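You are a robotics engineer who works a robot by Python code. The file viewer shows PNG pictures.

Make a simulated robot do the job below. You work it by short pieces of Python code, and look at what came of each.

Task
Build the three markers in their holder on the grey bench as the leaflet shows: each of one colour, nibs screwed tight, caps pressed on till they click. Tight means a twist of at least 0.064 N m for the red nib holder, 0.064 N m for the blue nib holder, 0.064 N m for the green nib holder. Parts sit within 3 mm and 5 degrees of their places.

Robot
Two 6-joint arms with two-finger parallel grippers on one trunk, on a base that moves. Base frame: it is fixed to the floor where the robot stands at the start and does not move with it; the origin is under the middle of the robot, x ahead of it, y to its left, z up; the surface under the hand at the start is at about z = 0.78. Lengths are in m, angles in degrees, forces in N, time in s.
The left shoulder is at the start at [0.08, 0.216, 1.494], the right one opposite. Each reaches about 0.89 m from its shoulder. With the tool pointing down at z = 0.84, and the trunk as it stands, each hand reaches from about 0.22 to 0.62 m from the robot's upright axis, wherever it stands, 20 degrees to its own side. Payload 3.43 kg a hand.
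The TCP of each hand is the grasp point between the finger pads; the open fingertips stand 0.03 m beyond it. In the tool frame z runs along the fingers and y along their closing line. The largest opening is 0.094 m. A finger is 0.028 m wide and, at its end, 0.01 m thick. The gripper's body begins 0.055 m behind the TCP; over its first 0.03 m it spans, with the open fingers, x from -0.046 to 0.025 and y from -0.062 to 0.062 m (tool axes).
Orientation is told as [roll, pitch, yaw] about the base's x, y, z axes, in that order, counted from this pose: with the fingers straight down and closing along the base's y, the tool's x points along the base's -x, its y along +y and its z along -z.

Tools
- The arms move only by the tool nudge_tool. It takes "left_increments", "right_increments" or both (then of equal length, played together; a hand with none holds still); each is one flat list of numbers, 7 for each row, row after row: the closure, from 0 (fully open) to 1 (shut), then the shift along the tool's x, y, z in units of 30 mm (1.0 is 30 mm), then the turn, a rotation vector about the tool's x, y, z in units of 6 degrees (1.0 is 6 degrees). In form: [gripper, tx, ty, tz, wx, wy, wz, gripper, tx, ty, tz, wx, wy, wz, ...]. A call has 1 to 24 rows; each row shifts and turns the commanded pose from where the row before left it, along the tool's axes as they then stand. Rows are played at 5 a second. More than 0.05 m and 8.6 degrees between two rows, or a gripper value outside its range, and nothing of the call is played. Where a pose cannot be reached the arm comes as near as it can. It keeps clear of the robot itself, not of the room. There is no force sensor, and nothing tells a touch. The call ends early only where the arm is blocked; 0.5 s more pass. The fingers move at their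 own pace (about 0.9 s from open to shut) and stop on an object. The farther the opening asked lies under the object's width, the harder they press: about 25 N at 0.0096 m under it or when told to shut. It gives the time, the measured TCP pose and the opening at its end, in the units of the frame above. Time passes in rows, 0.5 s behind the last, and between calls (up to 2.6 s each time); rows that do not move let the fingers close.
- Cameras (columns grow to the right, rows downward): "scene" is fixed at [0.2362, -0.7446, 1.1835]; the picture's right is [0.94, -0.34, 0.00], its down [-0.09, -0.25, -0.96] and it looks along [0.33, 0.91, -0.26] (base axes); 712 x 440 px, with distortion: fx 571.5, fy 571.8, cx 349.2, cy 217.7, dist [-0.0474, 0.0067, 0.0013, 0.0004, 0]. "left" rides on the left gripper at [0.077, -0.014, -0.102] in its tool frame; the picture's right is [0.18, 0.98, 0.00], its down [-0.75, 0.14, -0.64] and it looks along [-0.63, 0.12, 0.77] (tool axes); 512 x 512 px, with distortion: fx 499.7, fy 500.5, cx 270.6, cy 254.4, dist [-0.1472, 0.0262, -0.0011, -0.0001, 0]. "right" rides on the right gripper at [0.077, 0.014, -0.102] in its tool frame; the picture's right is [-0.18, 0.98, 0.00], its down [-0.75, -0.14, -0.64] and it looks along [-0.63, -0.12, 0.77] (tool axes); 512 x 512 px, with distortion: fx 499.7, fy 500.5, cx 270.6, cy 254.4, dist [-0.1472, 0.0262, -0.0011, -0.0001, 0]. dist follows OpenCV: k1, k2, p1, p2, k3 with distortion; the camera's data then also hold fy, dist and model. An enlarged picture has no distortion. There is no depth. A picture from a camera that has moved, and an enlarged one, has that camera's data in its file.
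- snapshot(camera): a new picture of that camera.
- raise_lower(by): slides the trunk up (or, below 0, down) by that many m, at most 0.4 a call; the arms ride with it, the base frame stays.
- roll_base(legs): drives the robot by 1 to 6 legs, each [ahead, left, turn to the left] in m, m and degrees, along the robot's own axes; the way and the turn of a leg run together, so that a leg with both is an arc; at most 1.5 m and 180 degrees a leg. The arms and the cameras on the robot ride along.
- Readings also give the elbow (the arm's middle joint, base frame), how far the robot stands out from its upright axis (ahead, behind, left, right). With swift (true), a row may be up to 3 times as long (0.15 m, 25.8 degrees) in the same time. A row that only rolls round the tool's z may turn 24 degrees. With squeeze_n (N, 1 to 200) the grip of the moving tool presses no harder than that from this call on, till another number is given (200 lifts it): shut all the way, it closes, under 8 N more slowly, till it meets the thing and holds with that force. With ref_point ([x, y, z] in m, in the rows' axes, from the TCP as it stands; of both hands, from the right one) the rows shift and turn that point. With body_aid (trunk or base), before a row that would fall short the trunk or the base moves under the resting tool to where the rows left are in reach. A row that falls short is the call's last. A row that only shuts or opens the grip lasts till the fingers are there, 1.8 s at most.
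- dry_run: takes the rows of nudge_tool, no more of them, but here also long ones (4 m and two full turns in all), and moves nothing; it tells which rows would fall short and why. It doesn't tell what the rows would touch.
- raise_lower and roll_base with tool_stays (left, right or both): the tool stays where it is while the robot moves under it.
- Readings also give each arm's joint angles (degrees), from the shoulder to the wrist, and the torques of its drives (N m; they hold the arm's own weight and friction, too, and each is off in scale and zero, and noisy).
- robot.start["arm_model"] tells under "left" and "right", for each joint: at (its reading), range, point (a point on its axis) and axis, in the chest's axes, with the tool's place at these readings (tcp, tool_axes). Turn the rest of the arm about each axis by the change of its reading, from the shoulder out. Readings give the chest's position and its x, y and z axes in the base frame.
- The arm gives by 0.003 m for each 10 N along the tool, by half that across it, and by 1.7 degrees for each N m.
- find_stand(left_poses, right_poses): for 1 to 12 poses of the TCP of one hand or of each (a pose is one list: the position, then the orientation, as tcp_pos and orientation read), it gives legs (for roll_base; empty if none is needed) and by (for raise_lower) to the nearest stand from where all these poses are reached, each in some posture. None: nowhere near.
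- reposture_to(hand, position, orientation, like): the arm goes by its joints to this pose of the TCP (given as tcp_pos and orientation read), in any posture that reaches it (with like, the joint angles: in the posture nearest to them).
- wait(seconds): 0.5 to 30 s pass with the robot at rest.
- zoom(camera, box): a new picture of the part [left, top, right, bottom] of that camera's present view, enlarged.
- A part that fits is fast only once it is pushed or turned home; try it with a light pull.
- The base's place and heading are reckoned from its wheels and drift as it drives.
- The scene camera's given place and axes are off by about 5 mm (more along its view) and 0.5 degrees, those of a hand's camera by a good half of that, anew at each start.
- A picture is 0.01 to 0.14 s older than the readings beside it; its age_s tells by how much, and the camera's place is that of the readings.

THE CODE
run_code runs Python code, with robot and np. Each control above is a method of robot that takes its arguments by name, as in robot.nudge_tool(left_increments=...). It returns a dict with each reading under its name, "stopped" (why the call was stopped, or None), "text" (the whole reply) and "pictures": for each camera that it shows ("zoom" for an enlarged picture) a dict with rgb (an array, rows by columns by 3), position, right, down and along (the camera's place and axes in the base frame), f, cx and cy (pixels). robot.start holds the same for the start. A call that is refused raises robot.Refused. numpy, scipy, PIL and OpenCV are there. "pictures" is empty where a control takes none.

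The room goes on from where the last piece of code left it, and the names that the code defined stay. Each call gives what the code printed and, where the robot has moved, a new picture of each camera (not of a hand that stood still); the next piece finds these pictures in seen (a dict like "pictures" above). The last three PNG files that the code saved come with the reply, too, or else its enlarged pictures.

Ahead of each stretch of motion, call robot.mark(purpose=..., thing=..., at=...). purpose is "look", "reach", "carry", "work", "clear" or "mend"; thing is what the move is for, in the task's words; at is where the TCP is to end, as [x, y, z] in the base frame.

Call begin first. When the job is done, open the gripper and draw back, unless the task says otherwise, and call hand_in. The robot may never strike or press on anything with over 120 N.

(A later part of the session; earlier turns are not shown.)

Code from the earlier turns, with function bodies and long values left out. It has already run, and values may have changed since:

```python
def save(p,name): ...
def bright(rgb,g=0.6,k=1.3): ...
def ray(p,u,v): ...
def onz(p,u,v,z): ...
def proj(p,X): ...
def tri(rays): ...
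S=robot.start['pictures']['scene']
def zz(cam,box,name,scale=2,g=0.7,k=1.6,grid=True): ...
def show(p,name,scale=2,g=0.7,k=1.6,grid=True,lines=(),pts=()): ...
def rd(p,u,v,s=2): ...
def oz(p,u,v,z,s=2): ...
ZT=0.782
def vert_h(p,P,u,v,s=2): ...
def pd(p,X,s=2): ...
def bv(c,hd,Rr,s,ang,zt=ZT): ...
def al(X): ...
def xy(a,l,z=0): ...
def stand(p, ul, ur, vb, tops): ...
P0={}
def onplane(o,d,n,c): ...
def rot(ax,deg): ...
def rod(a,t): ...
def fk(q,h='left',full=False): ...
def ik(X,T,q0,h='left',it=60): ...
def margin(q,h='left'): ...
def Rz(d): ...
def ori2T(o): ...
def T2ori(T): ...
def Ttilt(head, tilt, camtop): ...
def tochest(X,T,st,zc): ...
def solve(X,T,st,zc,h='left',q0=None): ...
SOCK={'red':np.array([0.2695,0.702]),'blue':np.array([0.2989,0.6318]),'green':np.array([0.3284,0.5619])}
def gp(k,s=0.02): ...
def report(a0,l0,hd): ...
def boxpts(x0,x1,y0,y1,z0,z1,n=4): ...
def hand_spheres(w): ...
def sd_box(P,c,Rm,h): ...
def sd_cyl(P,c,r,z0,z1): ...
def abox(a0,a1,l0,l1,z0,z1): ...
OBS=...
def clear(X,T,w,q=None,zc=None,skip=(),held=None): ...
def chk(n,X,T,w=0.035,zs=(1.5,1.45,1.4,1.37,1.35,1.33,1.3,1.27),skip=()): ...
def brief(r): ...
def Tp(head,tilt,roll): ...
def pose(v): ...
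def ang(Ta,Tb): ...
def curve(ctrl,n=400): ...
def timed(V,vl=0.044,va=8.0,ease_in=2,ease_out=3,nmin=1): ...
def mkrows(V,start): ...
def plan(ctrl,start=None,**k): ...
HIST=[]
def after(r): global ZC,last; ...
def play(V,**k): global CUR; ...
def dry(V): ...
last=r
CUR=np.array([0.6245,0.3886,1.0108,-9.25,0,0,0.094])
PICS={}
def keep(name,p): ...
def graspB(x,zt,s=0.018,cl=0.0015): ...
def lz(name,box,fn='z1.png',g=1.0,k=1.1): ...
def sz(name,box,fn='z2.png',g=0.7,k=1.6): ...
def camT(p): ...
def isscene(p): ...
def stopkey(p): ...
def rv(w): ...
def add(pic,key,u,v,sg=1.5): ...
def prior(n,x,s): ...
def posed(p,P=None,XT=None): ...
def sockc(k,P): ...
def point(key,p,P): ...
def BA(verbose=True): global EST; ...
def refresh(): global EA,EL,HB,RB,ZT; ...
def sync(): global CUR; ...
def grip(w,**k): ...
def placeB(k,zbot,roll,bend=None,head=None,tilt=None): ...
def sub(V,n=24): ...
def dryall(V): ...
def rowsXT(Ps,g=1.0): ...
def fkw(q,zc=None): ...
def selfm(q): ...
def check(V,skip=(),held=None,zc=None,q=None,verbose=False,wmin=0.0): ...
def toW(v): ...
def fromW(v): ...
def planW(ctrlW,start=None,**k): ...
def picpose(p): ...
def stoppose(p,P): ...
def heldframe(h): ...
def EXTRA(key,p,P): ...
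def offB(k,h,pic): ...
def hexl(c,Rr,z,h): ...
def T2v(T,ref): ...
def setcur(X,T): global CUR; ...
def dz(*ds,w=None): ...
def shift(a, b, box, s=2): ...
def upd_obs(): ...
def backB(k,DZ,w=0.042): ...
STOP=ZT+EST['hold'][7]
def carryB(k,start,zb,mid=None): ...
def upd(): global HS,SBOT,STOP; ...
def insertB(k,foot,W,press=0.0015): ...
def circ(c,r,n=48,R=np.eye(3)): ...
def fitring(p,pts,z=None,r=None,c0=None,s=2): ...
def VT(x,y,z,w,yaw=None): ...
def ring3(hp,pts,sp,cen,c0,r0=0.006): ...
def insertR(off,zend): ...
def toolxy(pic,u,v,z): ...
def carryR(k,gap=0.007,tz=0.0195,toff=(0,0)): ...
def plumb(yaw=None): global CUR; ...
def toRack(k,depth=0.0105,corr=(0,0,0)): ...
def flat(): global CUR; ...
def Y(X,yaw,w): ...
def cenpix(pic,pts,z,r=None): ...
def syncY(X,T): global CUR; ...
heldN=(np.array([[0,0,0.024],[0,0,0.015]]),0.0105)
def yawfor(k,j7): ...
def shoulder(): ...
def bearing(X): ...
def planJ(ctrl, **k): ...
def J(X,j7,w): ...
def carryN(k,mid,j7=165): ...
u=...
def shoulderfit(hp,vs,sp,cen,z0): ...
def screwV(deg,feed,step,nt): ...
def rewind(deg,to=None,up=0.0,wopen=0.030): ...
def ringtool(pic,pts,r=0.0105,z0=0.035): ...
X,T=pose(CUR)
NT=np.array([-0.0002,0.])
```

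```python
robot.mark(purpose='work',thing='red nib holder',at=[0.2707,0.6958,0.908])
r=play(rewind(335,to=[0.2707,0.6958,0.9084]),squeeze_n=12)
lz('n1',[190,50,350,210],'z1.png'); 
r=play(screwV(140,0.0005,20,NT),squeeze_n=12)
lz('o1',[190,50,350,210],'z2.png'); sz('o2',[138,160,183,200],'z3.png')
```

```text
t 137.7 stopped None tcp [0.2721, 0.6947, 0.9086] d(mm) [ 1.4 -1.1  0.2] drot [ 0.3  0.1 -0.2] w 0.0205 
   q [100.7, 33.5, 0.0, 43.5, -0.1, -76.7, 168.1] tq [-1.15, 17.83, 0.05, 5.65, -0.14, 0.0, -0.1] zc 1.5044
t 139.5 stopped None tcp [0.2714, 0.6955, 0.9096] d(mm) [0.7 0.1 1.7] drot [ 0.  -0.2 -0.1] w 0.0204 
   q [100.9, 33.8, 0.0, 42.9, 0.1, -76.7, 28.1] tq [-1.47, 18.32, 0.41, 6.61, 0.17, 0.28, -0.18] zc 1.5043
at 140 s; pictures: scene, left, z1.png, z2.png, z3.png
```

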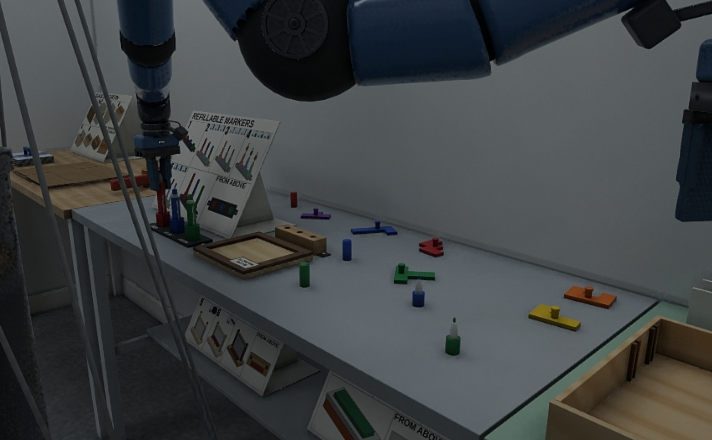

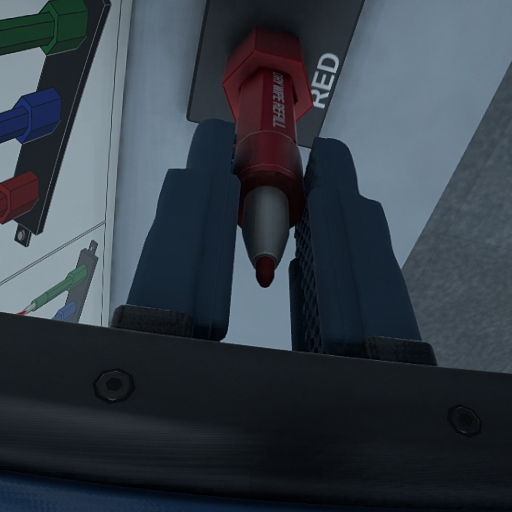

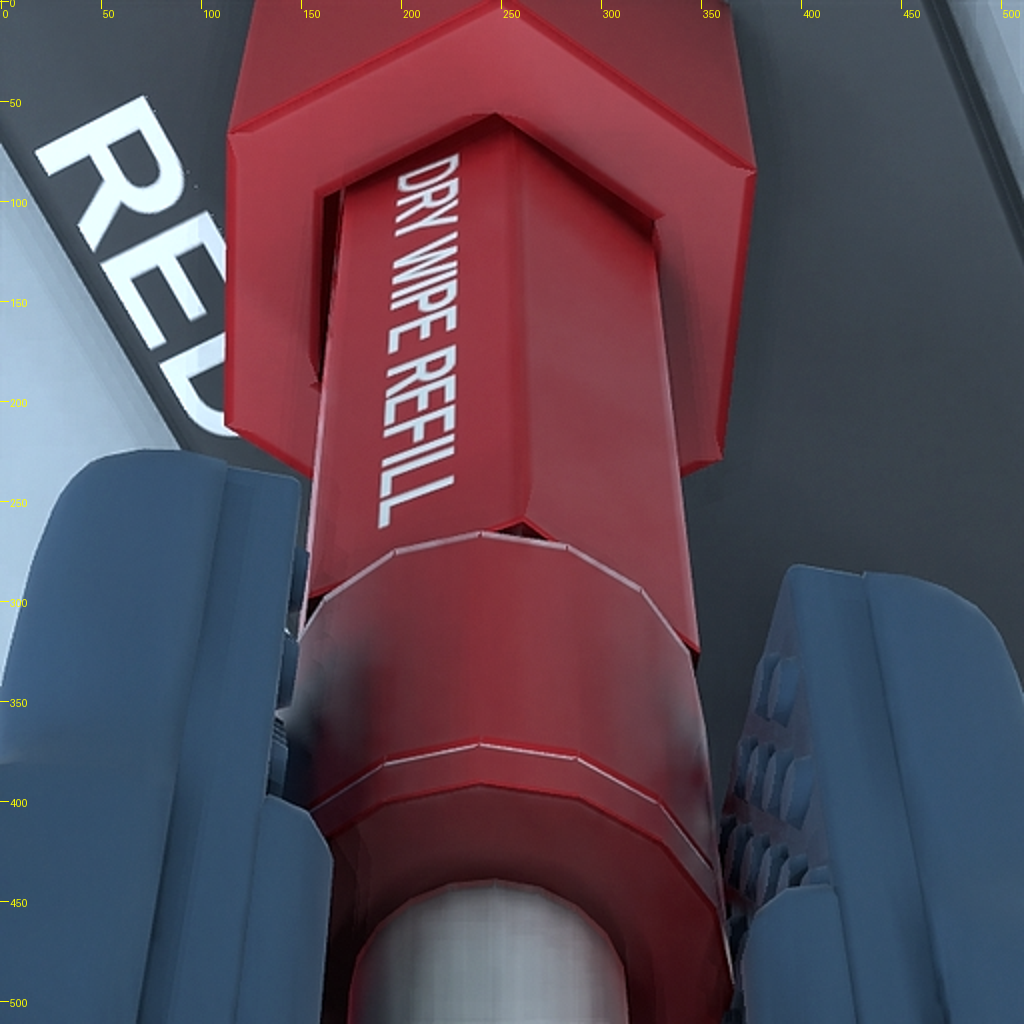

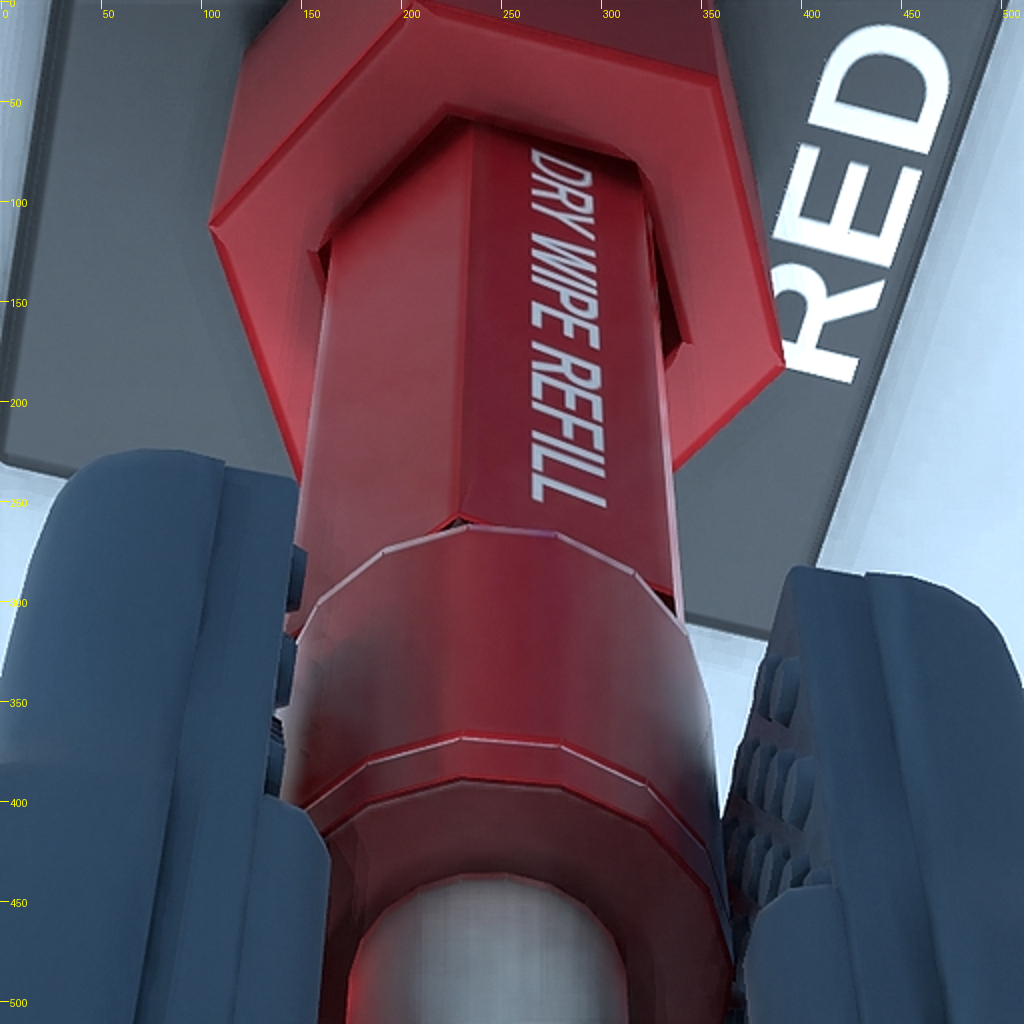

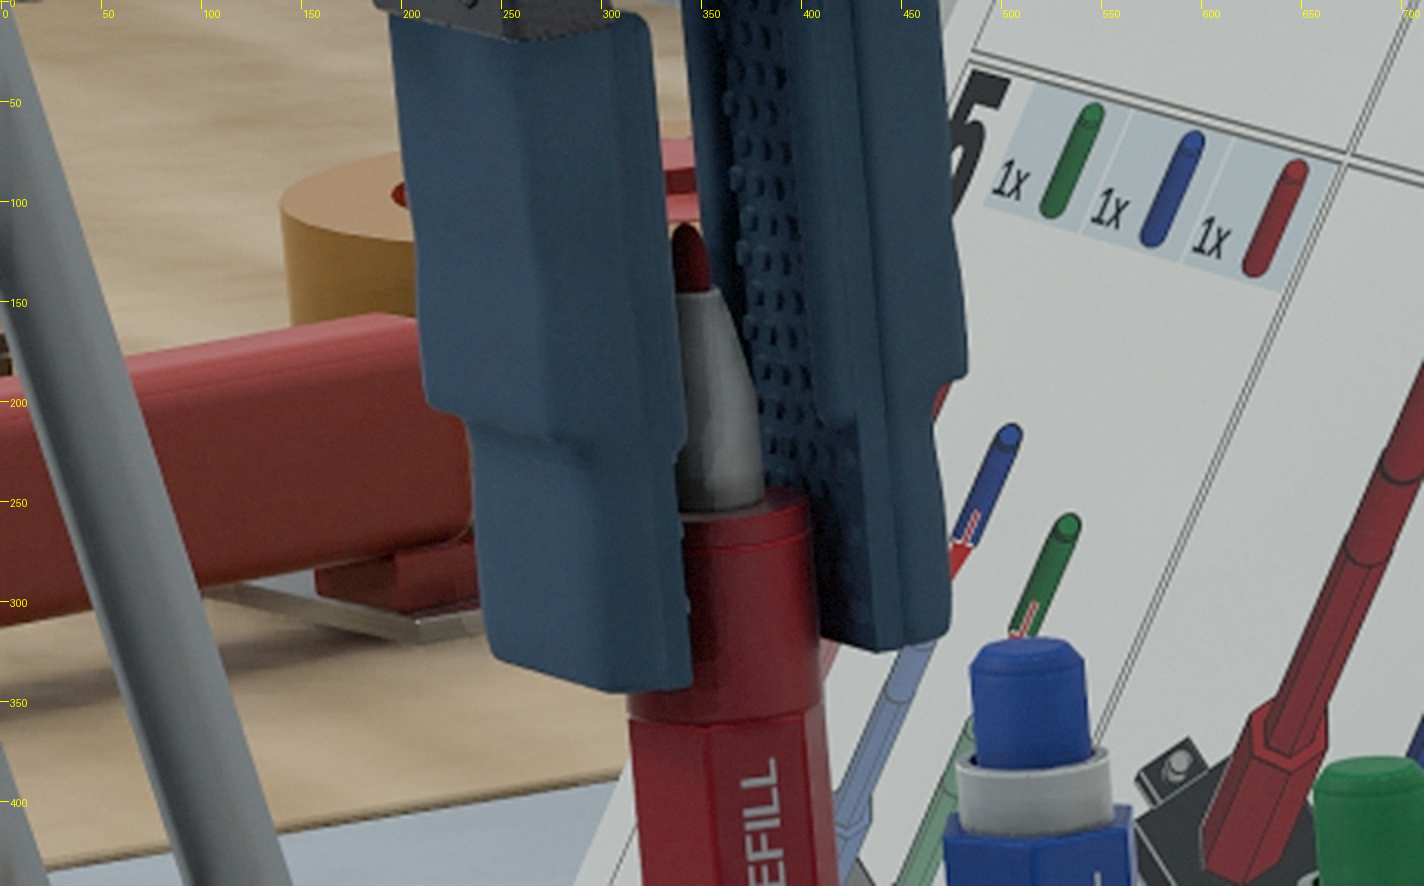

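```python
tq=[robot.snapshot(camera='left')['left_joint torques'] for i in range(8)]
print(np.array(tq)[:,-1], np.array(tq).mean(0))
def hexang(pic,pts,z):
    p=posed(PICS[pic]); Q=np.array([oz(p,u,v,z)[:2] for u,v in pts]); d=np.diff(Q,axis=0)
    return (np.degrees(np.arctan2(d[:,1],d[:,0]))%60).round(1), (np.linalg.norm(d,axis=1)*1e3).round(1)
print('n1 sock',hexang('n1',[(227,427),(230,133),(492,-2),(755,170),(722,460)],STOP))
print('n1 in',hexang('n1',[(317,193),(496,113),(665,216)],STOP))
print('n1 bar',hexang('n1',[(308,599),(523,517),(700,653)],0.8727))
print('o1 sock',hexang('o1',[(209,226),(412,2),(716,84),(785,365)],STOP))
print('o1 in',hexang('o1',[(308,251),(447,103),(637,160),(692,343)],STOP))
print('o1 bar',hexang('o1',[(295,636),(461,515),(672,596)],0.8727))
print([ (round(r['left_joint angles'][-1]),r['left_joint torques'][-1]) for c,r in HIST])
```

```text
Traceback (most recent call last):
  File "code94", line 1, in <module>
    tq=[robot.snapshot(camera='left')['left_joint torques'] for i in range(8)]
        ~~~~~~~~~~~~~~~~~~~~~~~~~~~~~^^^^^^^^^^^^^^^^^^^^^^
KeyError: 'left_joint torques'
at 140 s; pictures: none, as the robot has not moved
```

```python
def hexang(pic,pts,z):
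    p=posed(PICS[pic]); Q=np.array([oz(p,u,v,z)[:2] for u,v in pts]); d=np.diff(Q,axis=0)
    return (np.degrees(np.arctan2(d[:,1],d[:,0]))%60).round(1), (np.linalg.norm(d,axis=1)*1e3).round(1)
print('n1 sock',hexang('n1',[(227,427),(230,133),(492,-2),(755,170),(722,460)],STOP))
print('n1 in',hexang('n1',[(317,193),(496,113),(665,216)],STOP))
print('n1 bar',hexang('n1',[(308,599),(523,517),(700,653)],0.8727))
print('o1 sock',hexang('o1',[(209,226),(412,2),(716,84),(785,365)],STOP))
print('o1 in',hexang('o1',[(308,251),(447,103),(637,160),(692,343)],STOP))
print('o1 bar',hexang('o1',[(295,636),(461,515),(672,596)],0.8727))
print([ (round(r['left_joint angles'][-1]),r['left_joint torques'][-1]) for c,r in HIST])
```

```text
n1 sock (array([23.2, 23.5, 24.9, 23.4]), array([18.5, 17.5, 18.6, 18.5]))
n1 in (array([20.9, 26.1]), array([11.8, 11.9]))
n1 bar (array([19.4, 17.7]), array([11., 11.]))
o1 sock (array([23.4, 22.6, 23.5]), array([18.3, 18.5, 18. ]))
o1 in (array([23.2, 20.8, 25.3]), array([12.5, 11.9, 12. ]))
o1 bar (array([15.1, 14.8]), array([10.2, 10.8]))
[(81, -0.21), (81, -0.08), (82, -0.16), (82, -0.14), (82, -0.12), (82, -0.09), (-75, -0.19), (-50, -0.11), (-48, -0.1), (-52, -0.07), (-54, -0.08), (-51, -0.18), (89, -0.11), (90, -0.07), (92, -0.03), (91, -0.14), (-76, -0.1), (-62, -0.1), (-61, -0.14), (-53, -0.09), (-53, -0.12), (-56, -0.04), (-56, -0.06), (-74, -0.16), (-62, -0.11), (-62, -0.19), (-20, -0.17), (-20, -0.1), (-66, -0.1), (-66, -0.1), (-65, -0.1), (-14, -0.09), (-14, -0.11), (-61, -0.19), (-62, -0.09), (-62, -0.12), (-26, -0.05), (-26, -0.06), (-57, -0.13), (-57, -0.07), (-57, -0.12), (158, -0.14), (158, -0.09), (165, 0.0), (165, -0.16), (165, -0.11), (165, -0.1), (45, -0.19), (-165, -0.16), (-165, -0.07), (168, -0.13), (-167, -0.13), (168, -0.15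), (-167, -0.2), (168, -0.1), (28, -0.18)]
at 140 s; pictures: none, as the robot has not moved
```

```python
robot.mark(purpose='work',thing='red nib holder',at=[0.2707,0.6958,0.908])
V=np.r_[[CUR.copy()],screwV(39,0.0,9.75,NT)]
r=play(V,squeeze_n=22)
lz('p1',[190,50,350,210],'z1.png'); sz('p2',[138,160,183,200],'z2.png')
```

```text
t 140.9 stopped None tcp [0.2715, 0.6954, 0.9095] d(mm) [ 0.9 -0.   1.6] drot [0.1 0.1 0.1] w 0.0203 
   q [100.8, 33.7, 0.0, 43.0, -0.1, -76.6, -10.7] tq [-1.68, 18.36, 0.09, 5.05, 0.28, -0.05, -0.4] zc 1.5031
at 141 s; pictures: scene, left, z1.png, z2.png
```

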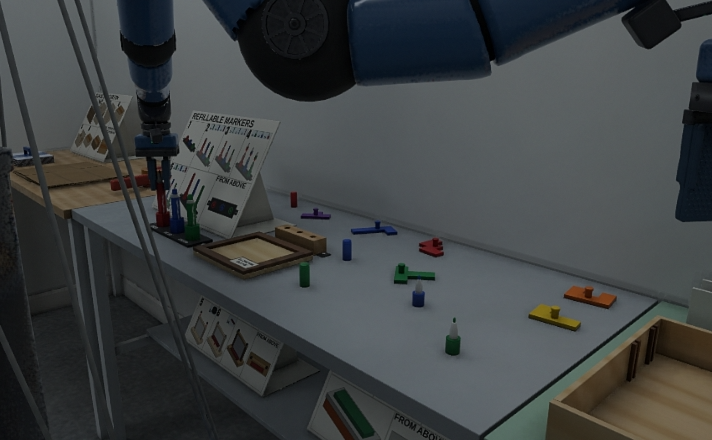

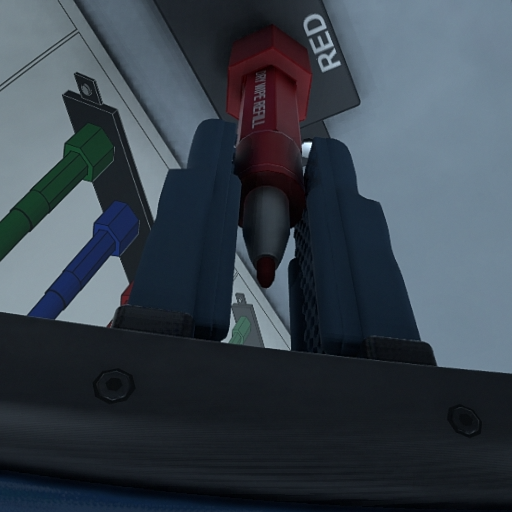

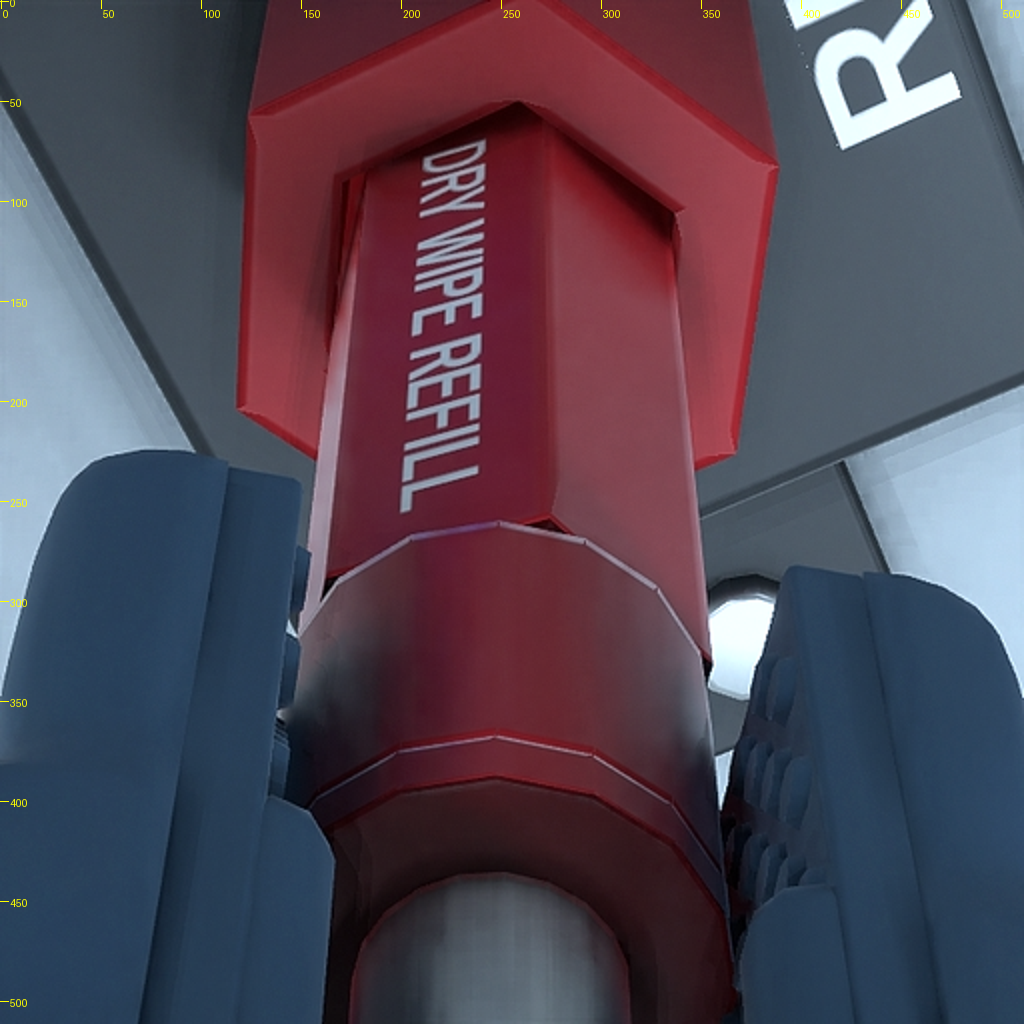

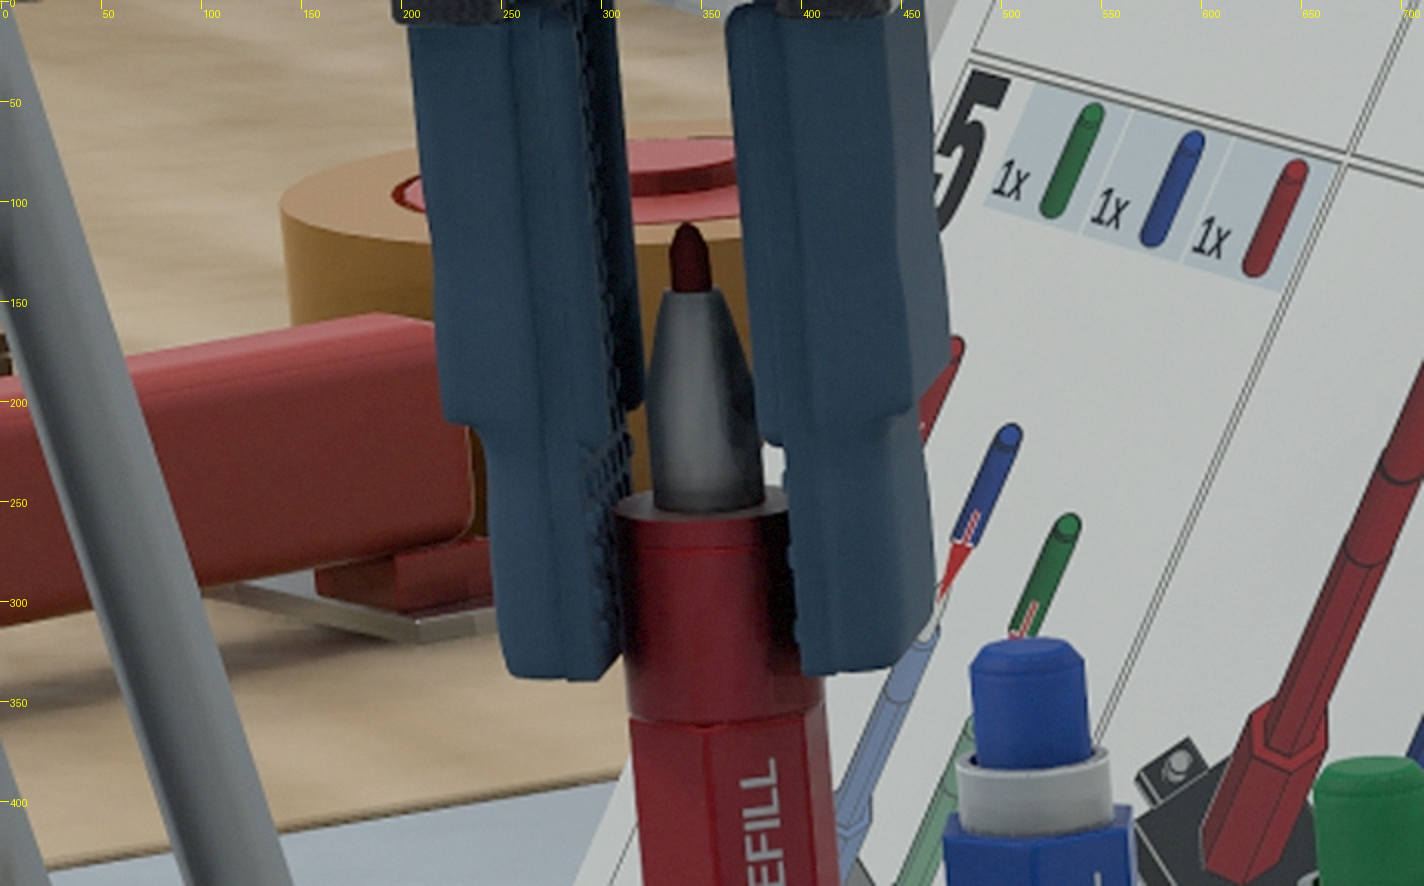

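```python
print('p1 sock',hexang('p1',[(237,408),(250,116)],STOP),hexang('p1',[(778,167),(736,455)],STOP))
print('p1 bar',hexang('p1',[(327,578),(551,515),(710,658)],0.8727))
robot.mark(purpose='clear',thing='red nib holder',at=[0.2707,0.6958,0.908])
V=screwV(-10.5,0.0,6,NT); v=V[-1].copy(); v[6]=0.036
r=play(np.r_[V,[v]],squeeze_n=22)
lz('q1',[190,50,350,210],'z1.png'); sz('q2',[138,160,183,200],'z2.png')
```

```text
p1 sock (array([22.7]), array([18.4])) (array([23.2]), array([18.5]))
p1 bar (array([15.3, 14.5]), array([11. , 10.7]))
t 141.9 stopped None tcp [0.2731, 0.6949, 0.9093] d(mm) [ 2.5 -0.5  1.4] drot [-0.1 -0.3 -0. ] w 0.0364 
   q [100.9, 33.9, 0.0, 42.8, 0.2, -76.8, -0.4] tq [-0.05, 17.36, 0.26, 5.63, 0.01, -0.11, -0.15] zc 1.5044
at 142 s; pictures: scene, left, z1.png, z2.png
```

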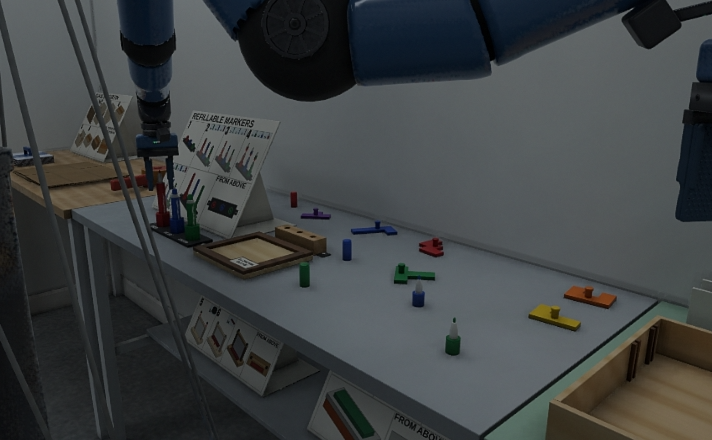

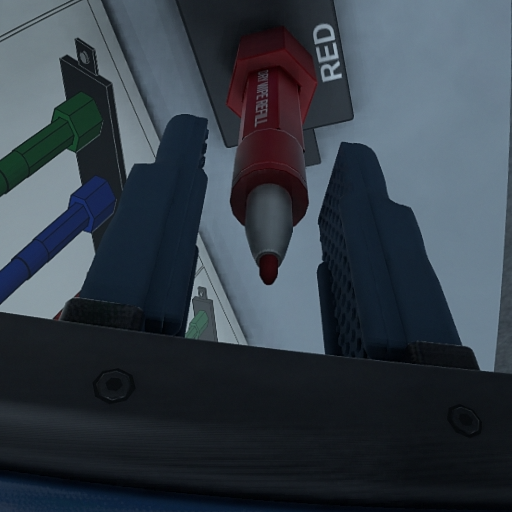

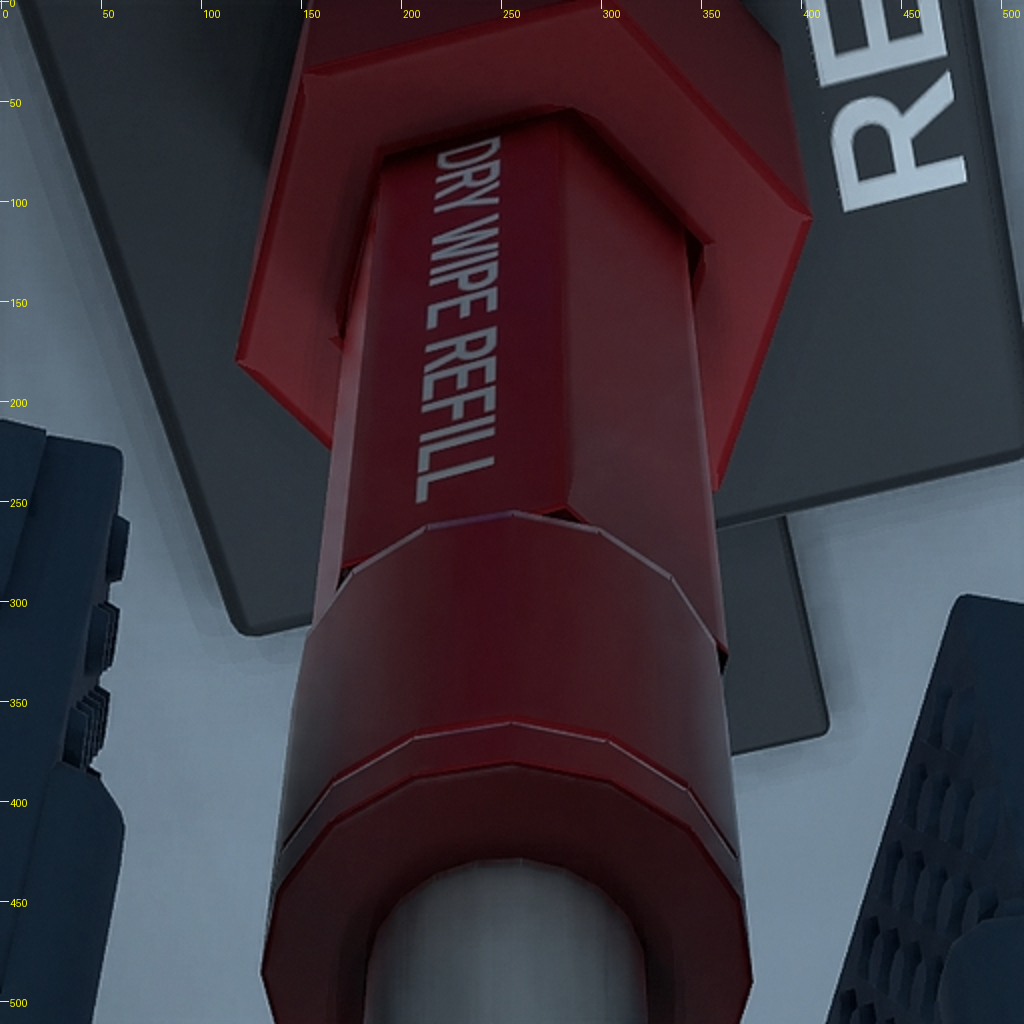

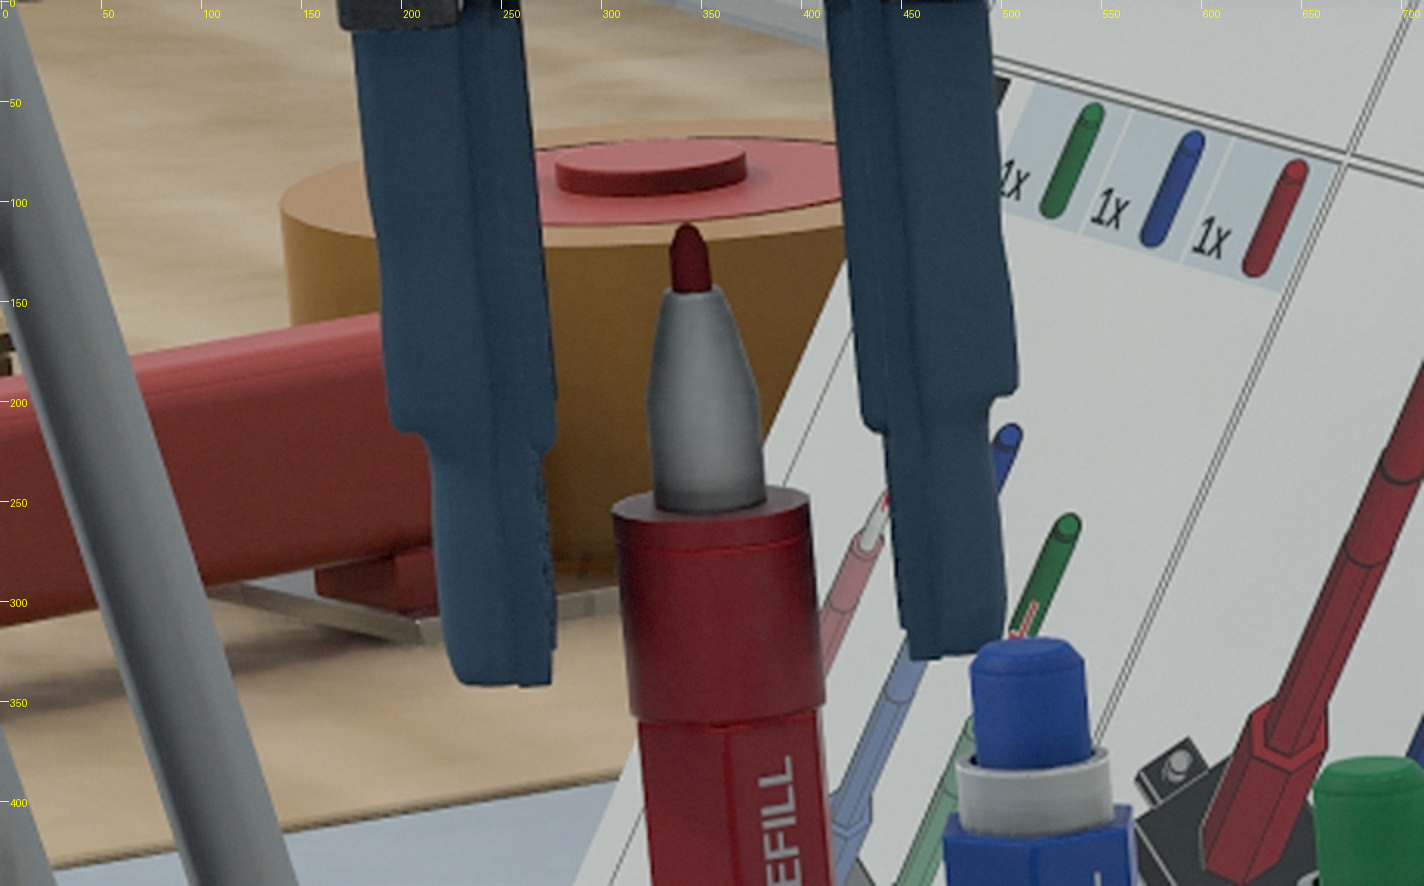

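```python
print('q1 bar',hexang('q1',[(345,567),(567,507),(727,655)],0.8727),hexang('q1',[(238,361),(303,74)],STOP))
OBS['mred']=('c',OBS['mred'][1],0.011,0.77,0.928)
k='nibB'; H=np.r_[P0[k][:2],ZT+0.064]
j0=CUR[3]-bearing(CUR); print(j0)
c=[J(CUR[:3]+[0,0,0.075],j0,0.036),J([0.34,0.56,0.985],j0+35,0.036),J([0.53,0.33,0.95],j0+100,0.036),J(H+[0,0,0.05],160,0.036),J(H,160,0.036)]
V=planJ(c,vl=0.044,va=8.4,ease_in=2,ease_out=3)
check(V,verbose=True); dryall(V)
```

```text
q1 bar (array([25.1, 24.4]), array([10.9, 10.9])) (array([23.4]), array([18.3]))
-0.4741600017940044
[ 0.271  0.695  0.922 88.454  0.     0.     0.036] [101.  33.   0.  47.  -0. -80.  -0.] mred 0.007
[ 0.274  0.688  0.949 89.769  0.     0.     0.036] [101.  30.   0.  57.  -0. -87.   1.] mred 0.005
[ 0.288  0.661  0.977 95.056  0.     0.     0.036] [ 99.  24.   0.  72.  -0. -96.   8.] mred 0.022
[  0.307   0.624   0.984 101.995   0.      0.      0.036] [  96.   18.    0.   82.   -0. -100.   18.] mred 0.057
[  0.328   0.588   0.983 108.318   0.      0.      0.036] [  93.   12.    0.   90.   -0. -102.   27.] mgreen 0.061
[  0.352   0.553   0.981 113.698   0.      0.      0.036] [  89.    8.    0.   96.   -0. -103.   37.] mgreen 0.058
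[  0.376   0.519   0.977 118.187   0.      0.      0.036] [  84.    3.    0.  100.   -0. -103.   46.] mgreen 0.062
[  0.402   0.486   0.973 121.816   0.      0.      0.036] [  78.   -0.    0.  103.   -0. -103.   56.] leaflet 0.075
[  0.429   0.453   0.969 124.648   0.      0.      0.036] [  72.   -3.    0.  105.   -0. -103.   65.] leaflet 0.081
[  0.455   0.42    0.964 126.828   0.      0.      0.036] [  65.   -5.    0.  107.   -0. -102.   74.] leaflet 0.088
[  0.48    0.387   0.958 128.547   0.      0.      0.036] [  58.   -6.    0.  107.   -0. -101.   83.] leaflet 0.11
[  0.504   0.353   0.952 129.926   0.      0.      0.036] [  50.   -7.    0.  107.   -0. -100.   92.] rack 0.111
[  0.528   0.318   0.946 131.125   0.      0.      0.036] [ 42.  -7.   0. 106.  -0. -99. 101.] capB 0.106
[  0.549   0.282   0.939 132.314   0.      0.      0.036] [ 35.  -7.   0. 104.  -0. -97. 110.] capG 0.094
[  0.57    0.246   0.932 133.654   0.      0.      0.036] [ 27.  -6.   0. 102.  -0. -96. 118.] capG 0.084
[  0.589   0.21    0.925 135.268   0.      0.      0.036] [ 20.  -4.   0.  98.  -0. -95. 127.] capG 0.085
[  0.608   0.172   0.917 137.276   0.      0.      0.036] [ 14.  -1.   0.  94.   0. -93. 136.] greenmagknob 0.09
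[  0.626   0.136   0.906 139.839   0.      0.      0.036] [  8.   2.   0.  89.   0. -91. 144.] nibB 0.062
[  0.643   0.101   0.891 142.884   0.      0.      0.036] [  3.   6.   0.  82.   0. -87. 152.] nibB 0.027
[  0.655   0.077   0.873 145.214   0.      0.      0.036] [  0.   9.   0.  74.   0. -83. 157.] nibB 0.007
[  0.66    0.067   0.856 146.315   0.      0.      0.036] [ -1.  11.   0.  68.   0. -79. 160.] nibB 0.007
[  0.661   0.065   0.845 146.479   0.      0.      0.036] [ -1.  12.   0.  65.   0. -77. 160.] nibB 0.007
rows 22 ikerr 0.0000 margins [  6.  59.  40. 164.  12.  12.] self 6.3 dq 14 qend [ -1.  12.   0.  65.   0. -77. 160.] [('mred', 0.005), ('nibB', 0.007), ('table', 0.034), ('mblue', 0.043)]
   DRY: every row is in reach
at 142 s; pictures: scene
```

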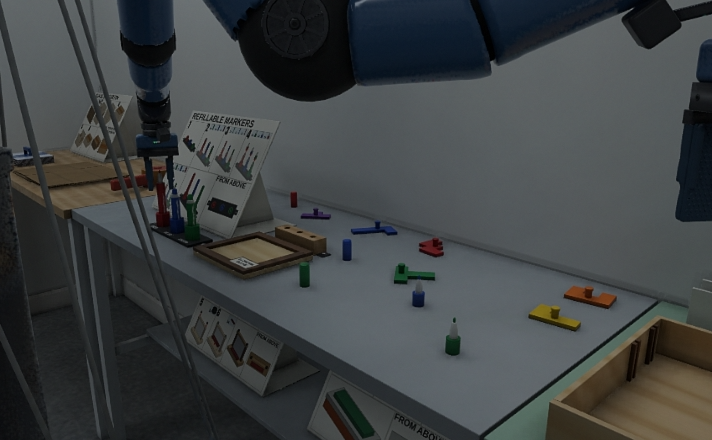

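```python
c=[J(CUR[:3]+[0,0,0.085],j0,0.036),J([0.34,0.56,0.985],j0+35,0.036),J([0.53,0.33,0.95],j0+100,0.036),J(H+[0,0,0.055],160,0.036),J(H,160,0.036)]
V=planJ(c,vl=0.044,va=8.4,ease_in=2,ease_out=3); check(V)
robot.mark(purpose='reach',thing='blue nib holder',at=[float(a) for a in np.r_[H[:2],ZT+0.034]])
r=play(V,squeeze_n=12)
lz('r1',[190,30,350,190],'z1.png')
u,v=proj(S,np.r_[H[:2],ZT+0.03]); print(u,v)
sz('r2',[u-30,v-26,u+30,v+26],'z2.png')
```

```text
rows 22 ikerr 0.0000 margins [  6.  59.  40. 164.  12.  12.] self 6.3 dq 14 qend [ -1.  12.   0.  65.   0. -77. 160.] [('mred', 0.006), ('nibB', 0.007), ('table', 0.034), ('mblue', 0.043)]
t 146.8 stopped None tcp [0.6612, 0.0631, 0.8442] d(mm) [ 0.5 -2.2 -1. ] drot [ 0.2 -0.2 -0.3] w 0.0364 
   q [-1.7, 12.1, 0.0, 64.8, -0.3, -76.8, 160.2] tq [-0.26, 11.82, 0.1, 5.33, -0.04, 0.04, -0.11] zc 1.5044
Traceback (most recent call last):
  File "code99", line 6, in <module>
    u,v=proj(S,np.r_[H[:2],ZT+0.03]); print(u,v)
    ^^^
ValueError: not enough values to unpack (expected 2, got 1)
at 147 s; pictures: scene, left, z1.png
```

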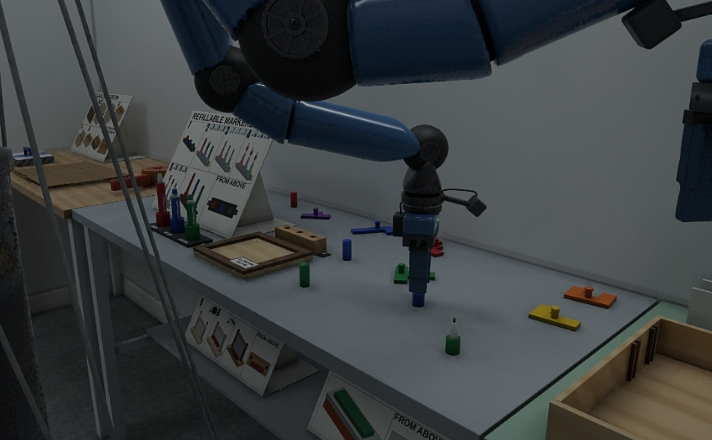

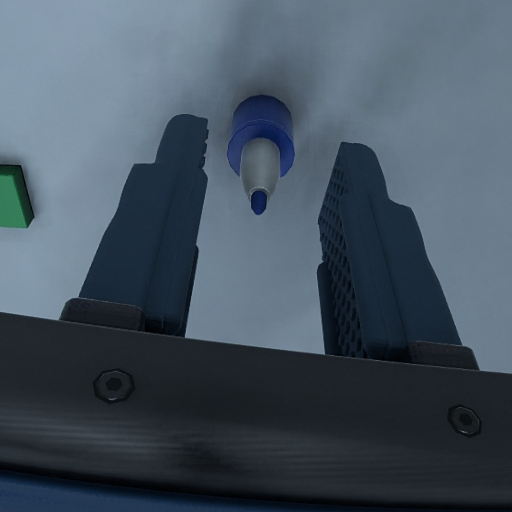

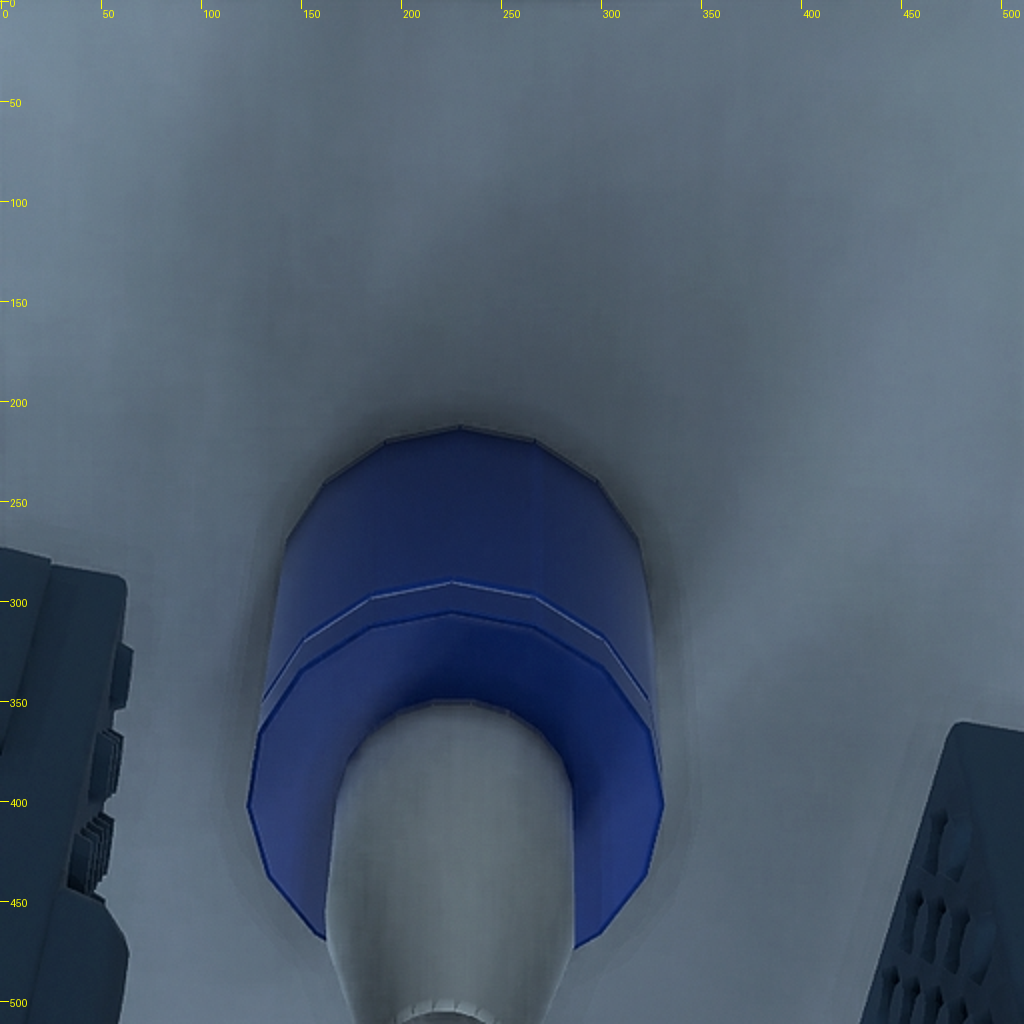

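```python
top=[(452,611),(535,626),(603,668),(649,730),(664,805),(648,876),(600,937),(368,628),(300,671),(258,736),(247,806),(268,877),(318,936)]
bot=[(460,425),(536,439),(598,480),(639,539),(385,440),(324,481),(286,541)]
a=ringtool('r1',top,0.0105,0.063-0.022); b=ringtool('r1',bot,0.0105,0.063)
cenpix('r1',top,ZT+0.022); cenpix('r1',bot,ZT)
print(CUR)
# the red nib as it was held, for comparison
ringtool('q1',[(512,762),(612,778),(692,828),(740,900),(752,980),(411,776),(331,823),(277,893),(261,972)],0.0105,0.0146)
ringtool('q1',[(513,511),(598,527),(672,575),(425,525),(352,570)],0.0105,0.0366)
```

```text
free [-0.0008 -0.0018  0.0406] with z fixed [-0.001  -0.0018]
  free [-0.0005 -0.0018  0.0628] with z fixed [-0.0006 -0.0017]
   r1 [0.6614 0.0653 0.0105] res 0.05 mm
   r1 [0.6618 0.0651 0.0105] res 0.02 mm
[  0.6607   0.0653   0.8452 146.4786   0.       0.       0.036 ]
  free [0.0006 0.0006 0.0129] with z fixed [-0.0003  0.0008]
  free [0.0011 0.0006 0.0346] with z fixed [0.0002 0.0008]
at 147 s; pictures: none, as the robot has not moved
```

```python
G=np.array([0.6611,0.0654,ZT+0.0345])
V=plan([Y(G,CUR[3],0.034)],vl=0.02,ease_in=1,ease_out=1); v=V[-1].copy(); v[6]=0
r=play(np.r_[V,[v]],squeeze_n=12)
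lz('s1',[190,50,350,210],'z1.png')
```

```text
t 149.0 stopped None tcp [0.6613, 0.0638, 0.815] d(mm) [ 0.2 -1.6 -0.7] drot [ 0.3  0.1 -0.3] w 0.0209 
   q [-1.6, 14.8, 0.0, 55.3, -0.3, -70.2, 160.1] tq [-0.22, 12.08, 0.2, 5.11, -0.13, -0.03, -0.15] zc 1.5044
at 149 s; pictures: scene, left, z1.png
```

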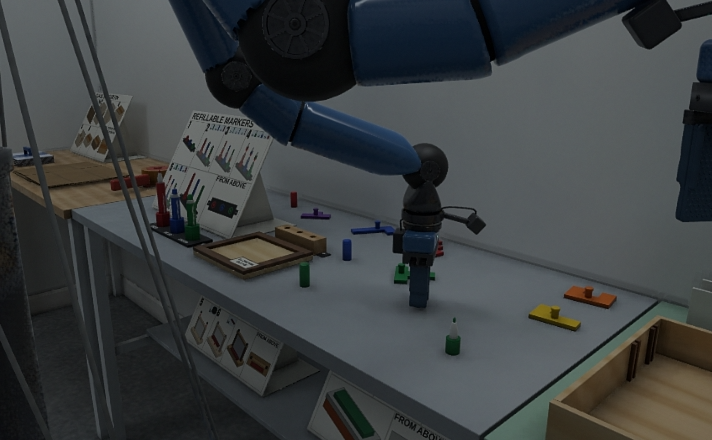

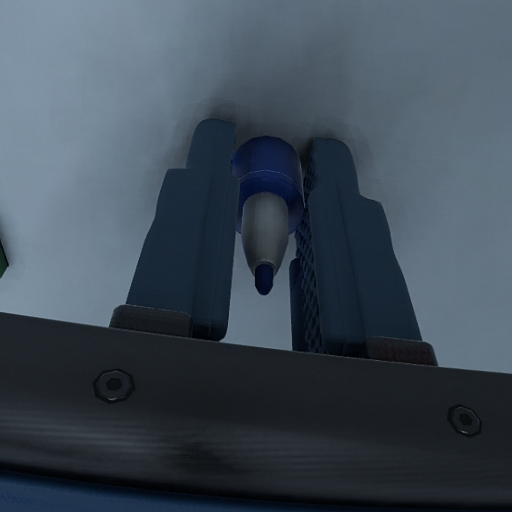

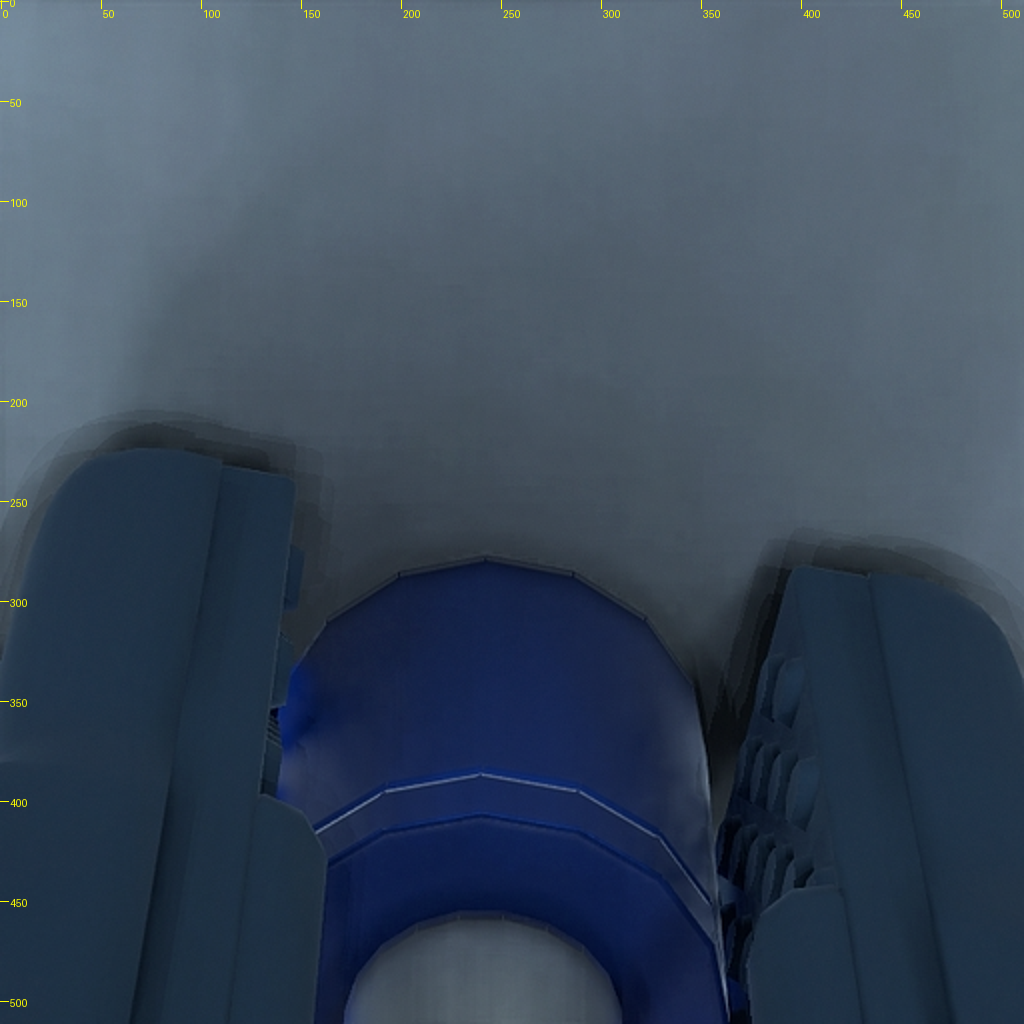

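```python
b=ringtool('s1',[(486,554),(575,571),(647,618),(695,685),(398,572),(326,621)],0.0105,0.0339)
a=ringtool('s1',[(480,814),(580,830),(662,876),(712,945),(384,830)],0.0105,0.0119)
OBS.pop('nibB',None)
V=carryN('blue',[[0.56,0.30,0.93],[0.40,0.53,0.965]])
check(V,held=heldN,verbose=True,wmin=0.021); dryall(V)
```

```text
free [-0.0015  0.0001  0.0352] with z fixed [-0.0009 -0.    ]
  free [-0.0018  0.      0.0125] with z fixed [-0.0014 -0.    ]
[  0.66    0.067   0.83  146.714   0.      0.      0.   ] [ -1.  13.   0.  61.   0. -74. 160.] table 0.014
[  0.654   0.081   0.855 148.517   0.      0.      0.   ] [  1.  10.   0.  70.   0. -80. 160.] table 0.039
[  0.64    0.114   0.879 153.204   0.      0.      0.   ] [  5.   5.   0.  80.   0. -85. 160.] table 0.064
[  0.624   0.152   0.895 159.073   0.      0.      0.   ] [ 11.   2.   0.  87.   0. -89. 161.] greenmagknob 0.07
[  0.607   0.191   0.905 165.739   0.      0.      0.   ] [ 17.  -1.   0.  92.  -0. -91. 161.] greenmagknob 0.088
[  0.589   0.23    0.914 172.937   0.      0.      0.   ] [ 24.  -3.   0.  96.  -0. -93. 161.] capG 0.083
[  0.569   0.269   0.922 180.529   0.      0.      0.   ] [ 31.  -5.   0.  99.  -0. -94. 161.] capB 0.078
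[  0.548   0.307   0.929 188.394   0.      0.      0.   ] [ 39.  -5.   0. 101.  -0. -96. 162.] capB 0.09
[  0.526   0.344   0.936 196.366   0.      0.      0.   ] [ 47.  -5.   0. 102.  -0. -97. 162.] rack 0.095
[  0.503   0.381   0.942 204.259   0.      0.      0.   ] [ 54.  -5.   0. 102.  -0. -98. 162.] rack 0.104
[  0.478   0.417   0.948 211.895   0.      0.      0.   ] [ 62.  -3.   0. 102.  -0. -99. 162.] leaflet 0.081
[  0.453   0.453   0.953 219.13    0.      0.      0.   ] [  69.   -1.    0.  101.   -0. -100.  163.] leaflet 0.05
[  0.427   0.488   0.957 225.877   0.      0.      0.   ] [  75.    2.    0.   98.   -0. -100.  163.] leaflet 0.052
[  0.4     0.523   0.96  232.128   0.      0.      0.   ] [  81.    5.    0.   95.   -0. -100.  163.] mgreen 0.058
[  0.372   0.556   0.96  237.954   0.      0.      0.   ] [ 86.   9.   0.  91.  -0. -99. 164.] mgreen 0.038
[  0.341   0.587   0.957 243.5     0.      0.      0.   ] [ 91.  12.   0.  85.  -0. -97. 164.] mgreen 0.035
[  0.318   0.61    0.951 247.318   0.      0.      0.   ] [ 95.  15.   0.  80.  -0. -95. 165.] mblue 0.025
[  0.304   0.623   0.94  249.448   0.      0.      0.   ] [ 97.  18.   0.  75.  -0. -92. 165.] mblue 0.013
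[  0.301   0.626   0.93  249.901   0.      0.      0.   ] [ 97.  18.   0.  72.  -0. -90. 165.] mblue 0.003
rows 19 ikerr 0.0000 margins [ 10.  61.  45. 164.  15.   7.] self 8.2 dq 10 qend [ 97.  18.   0.  72.  -0. -90. 165.] [('mblue', 0.003), ('table', 0.014), ('mgreen', 0.035), ('mred', 0.036)]
   DRY: every row is in reach
at 149 s; pictures: scene
```

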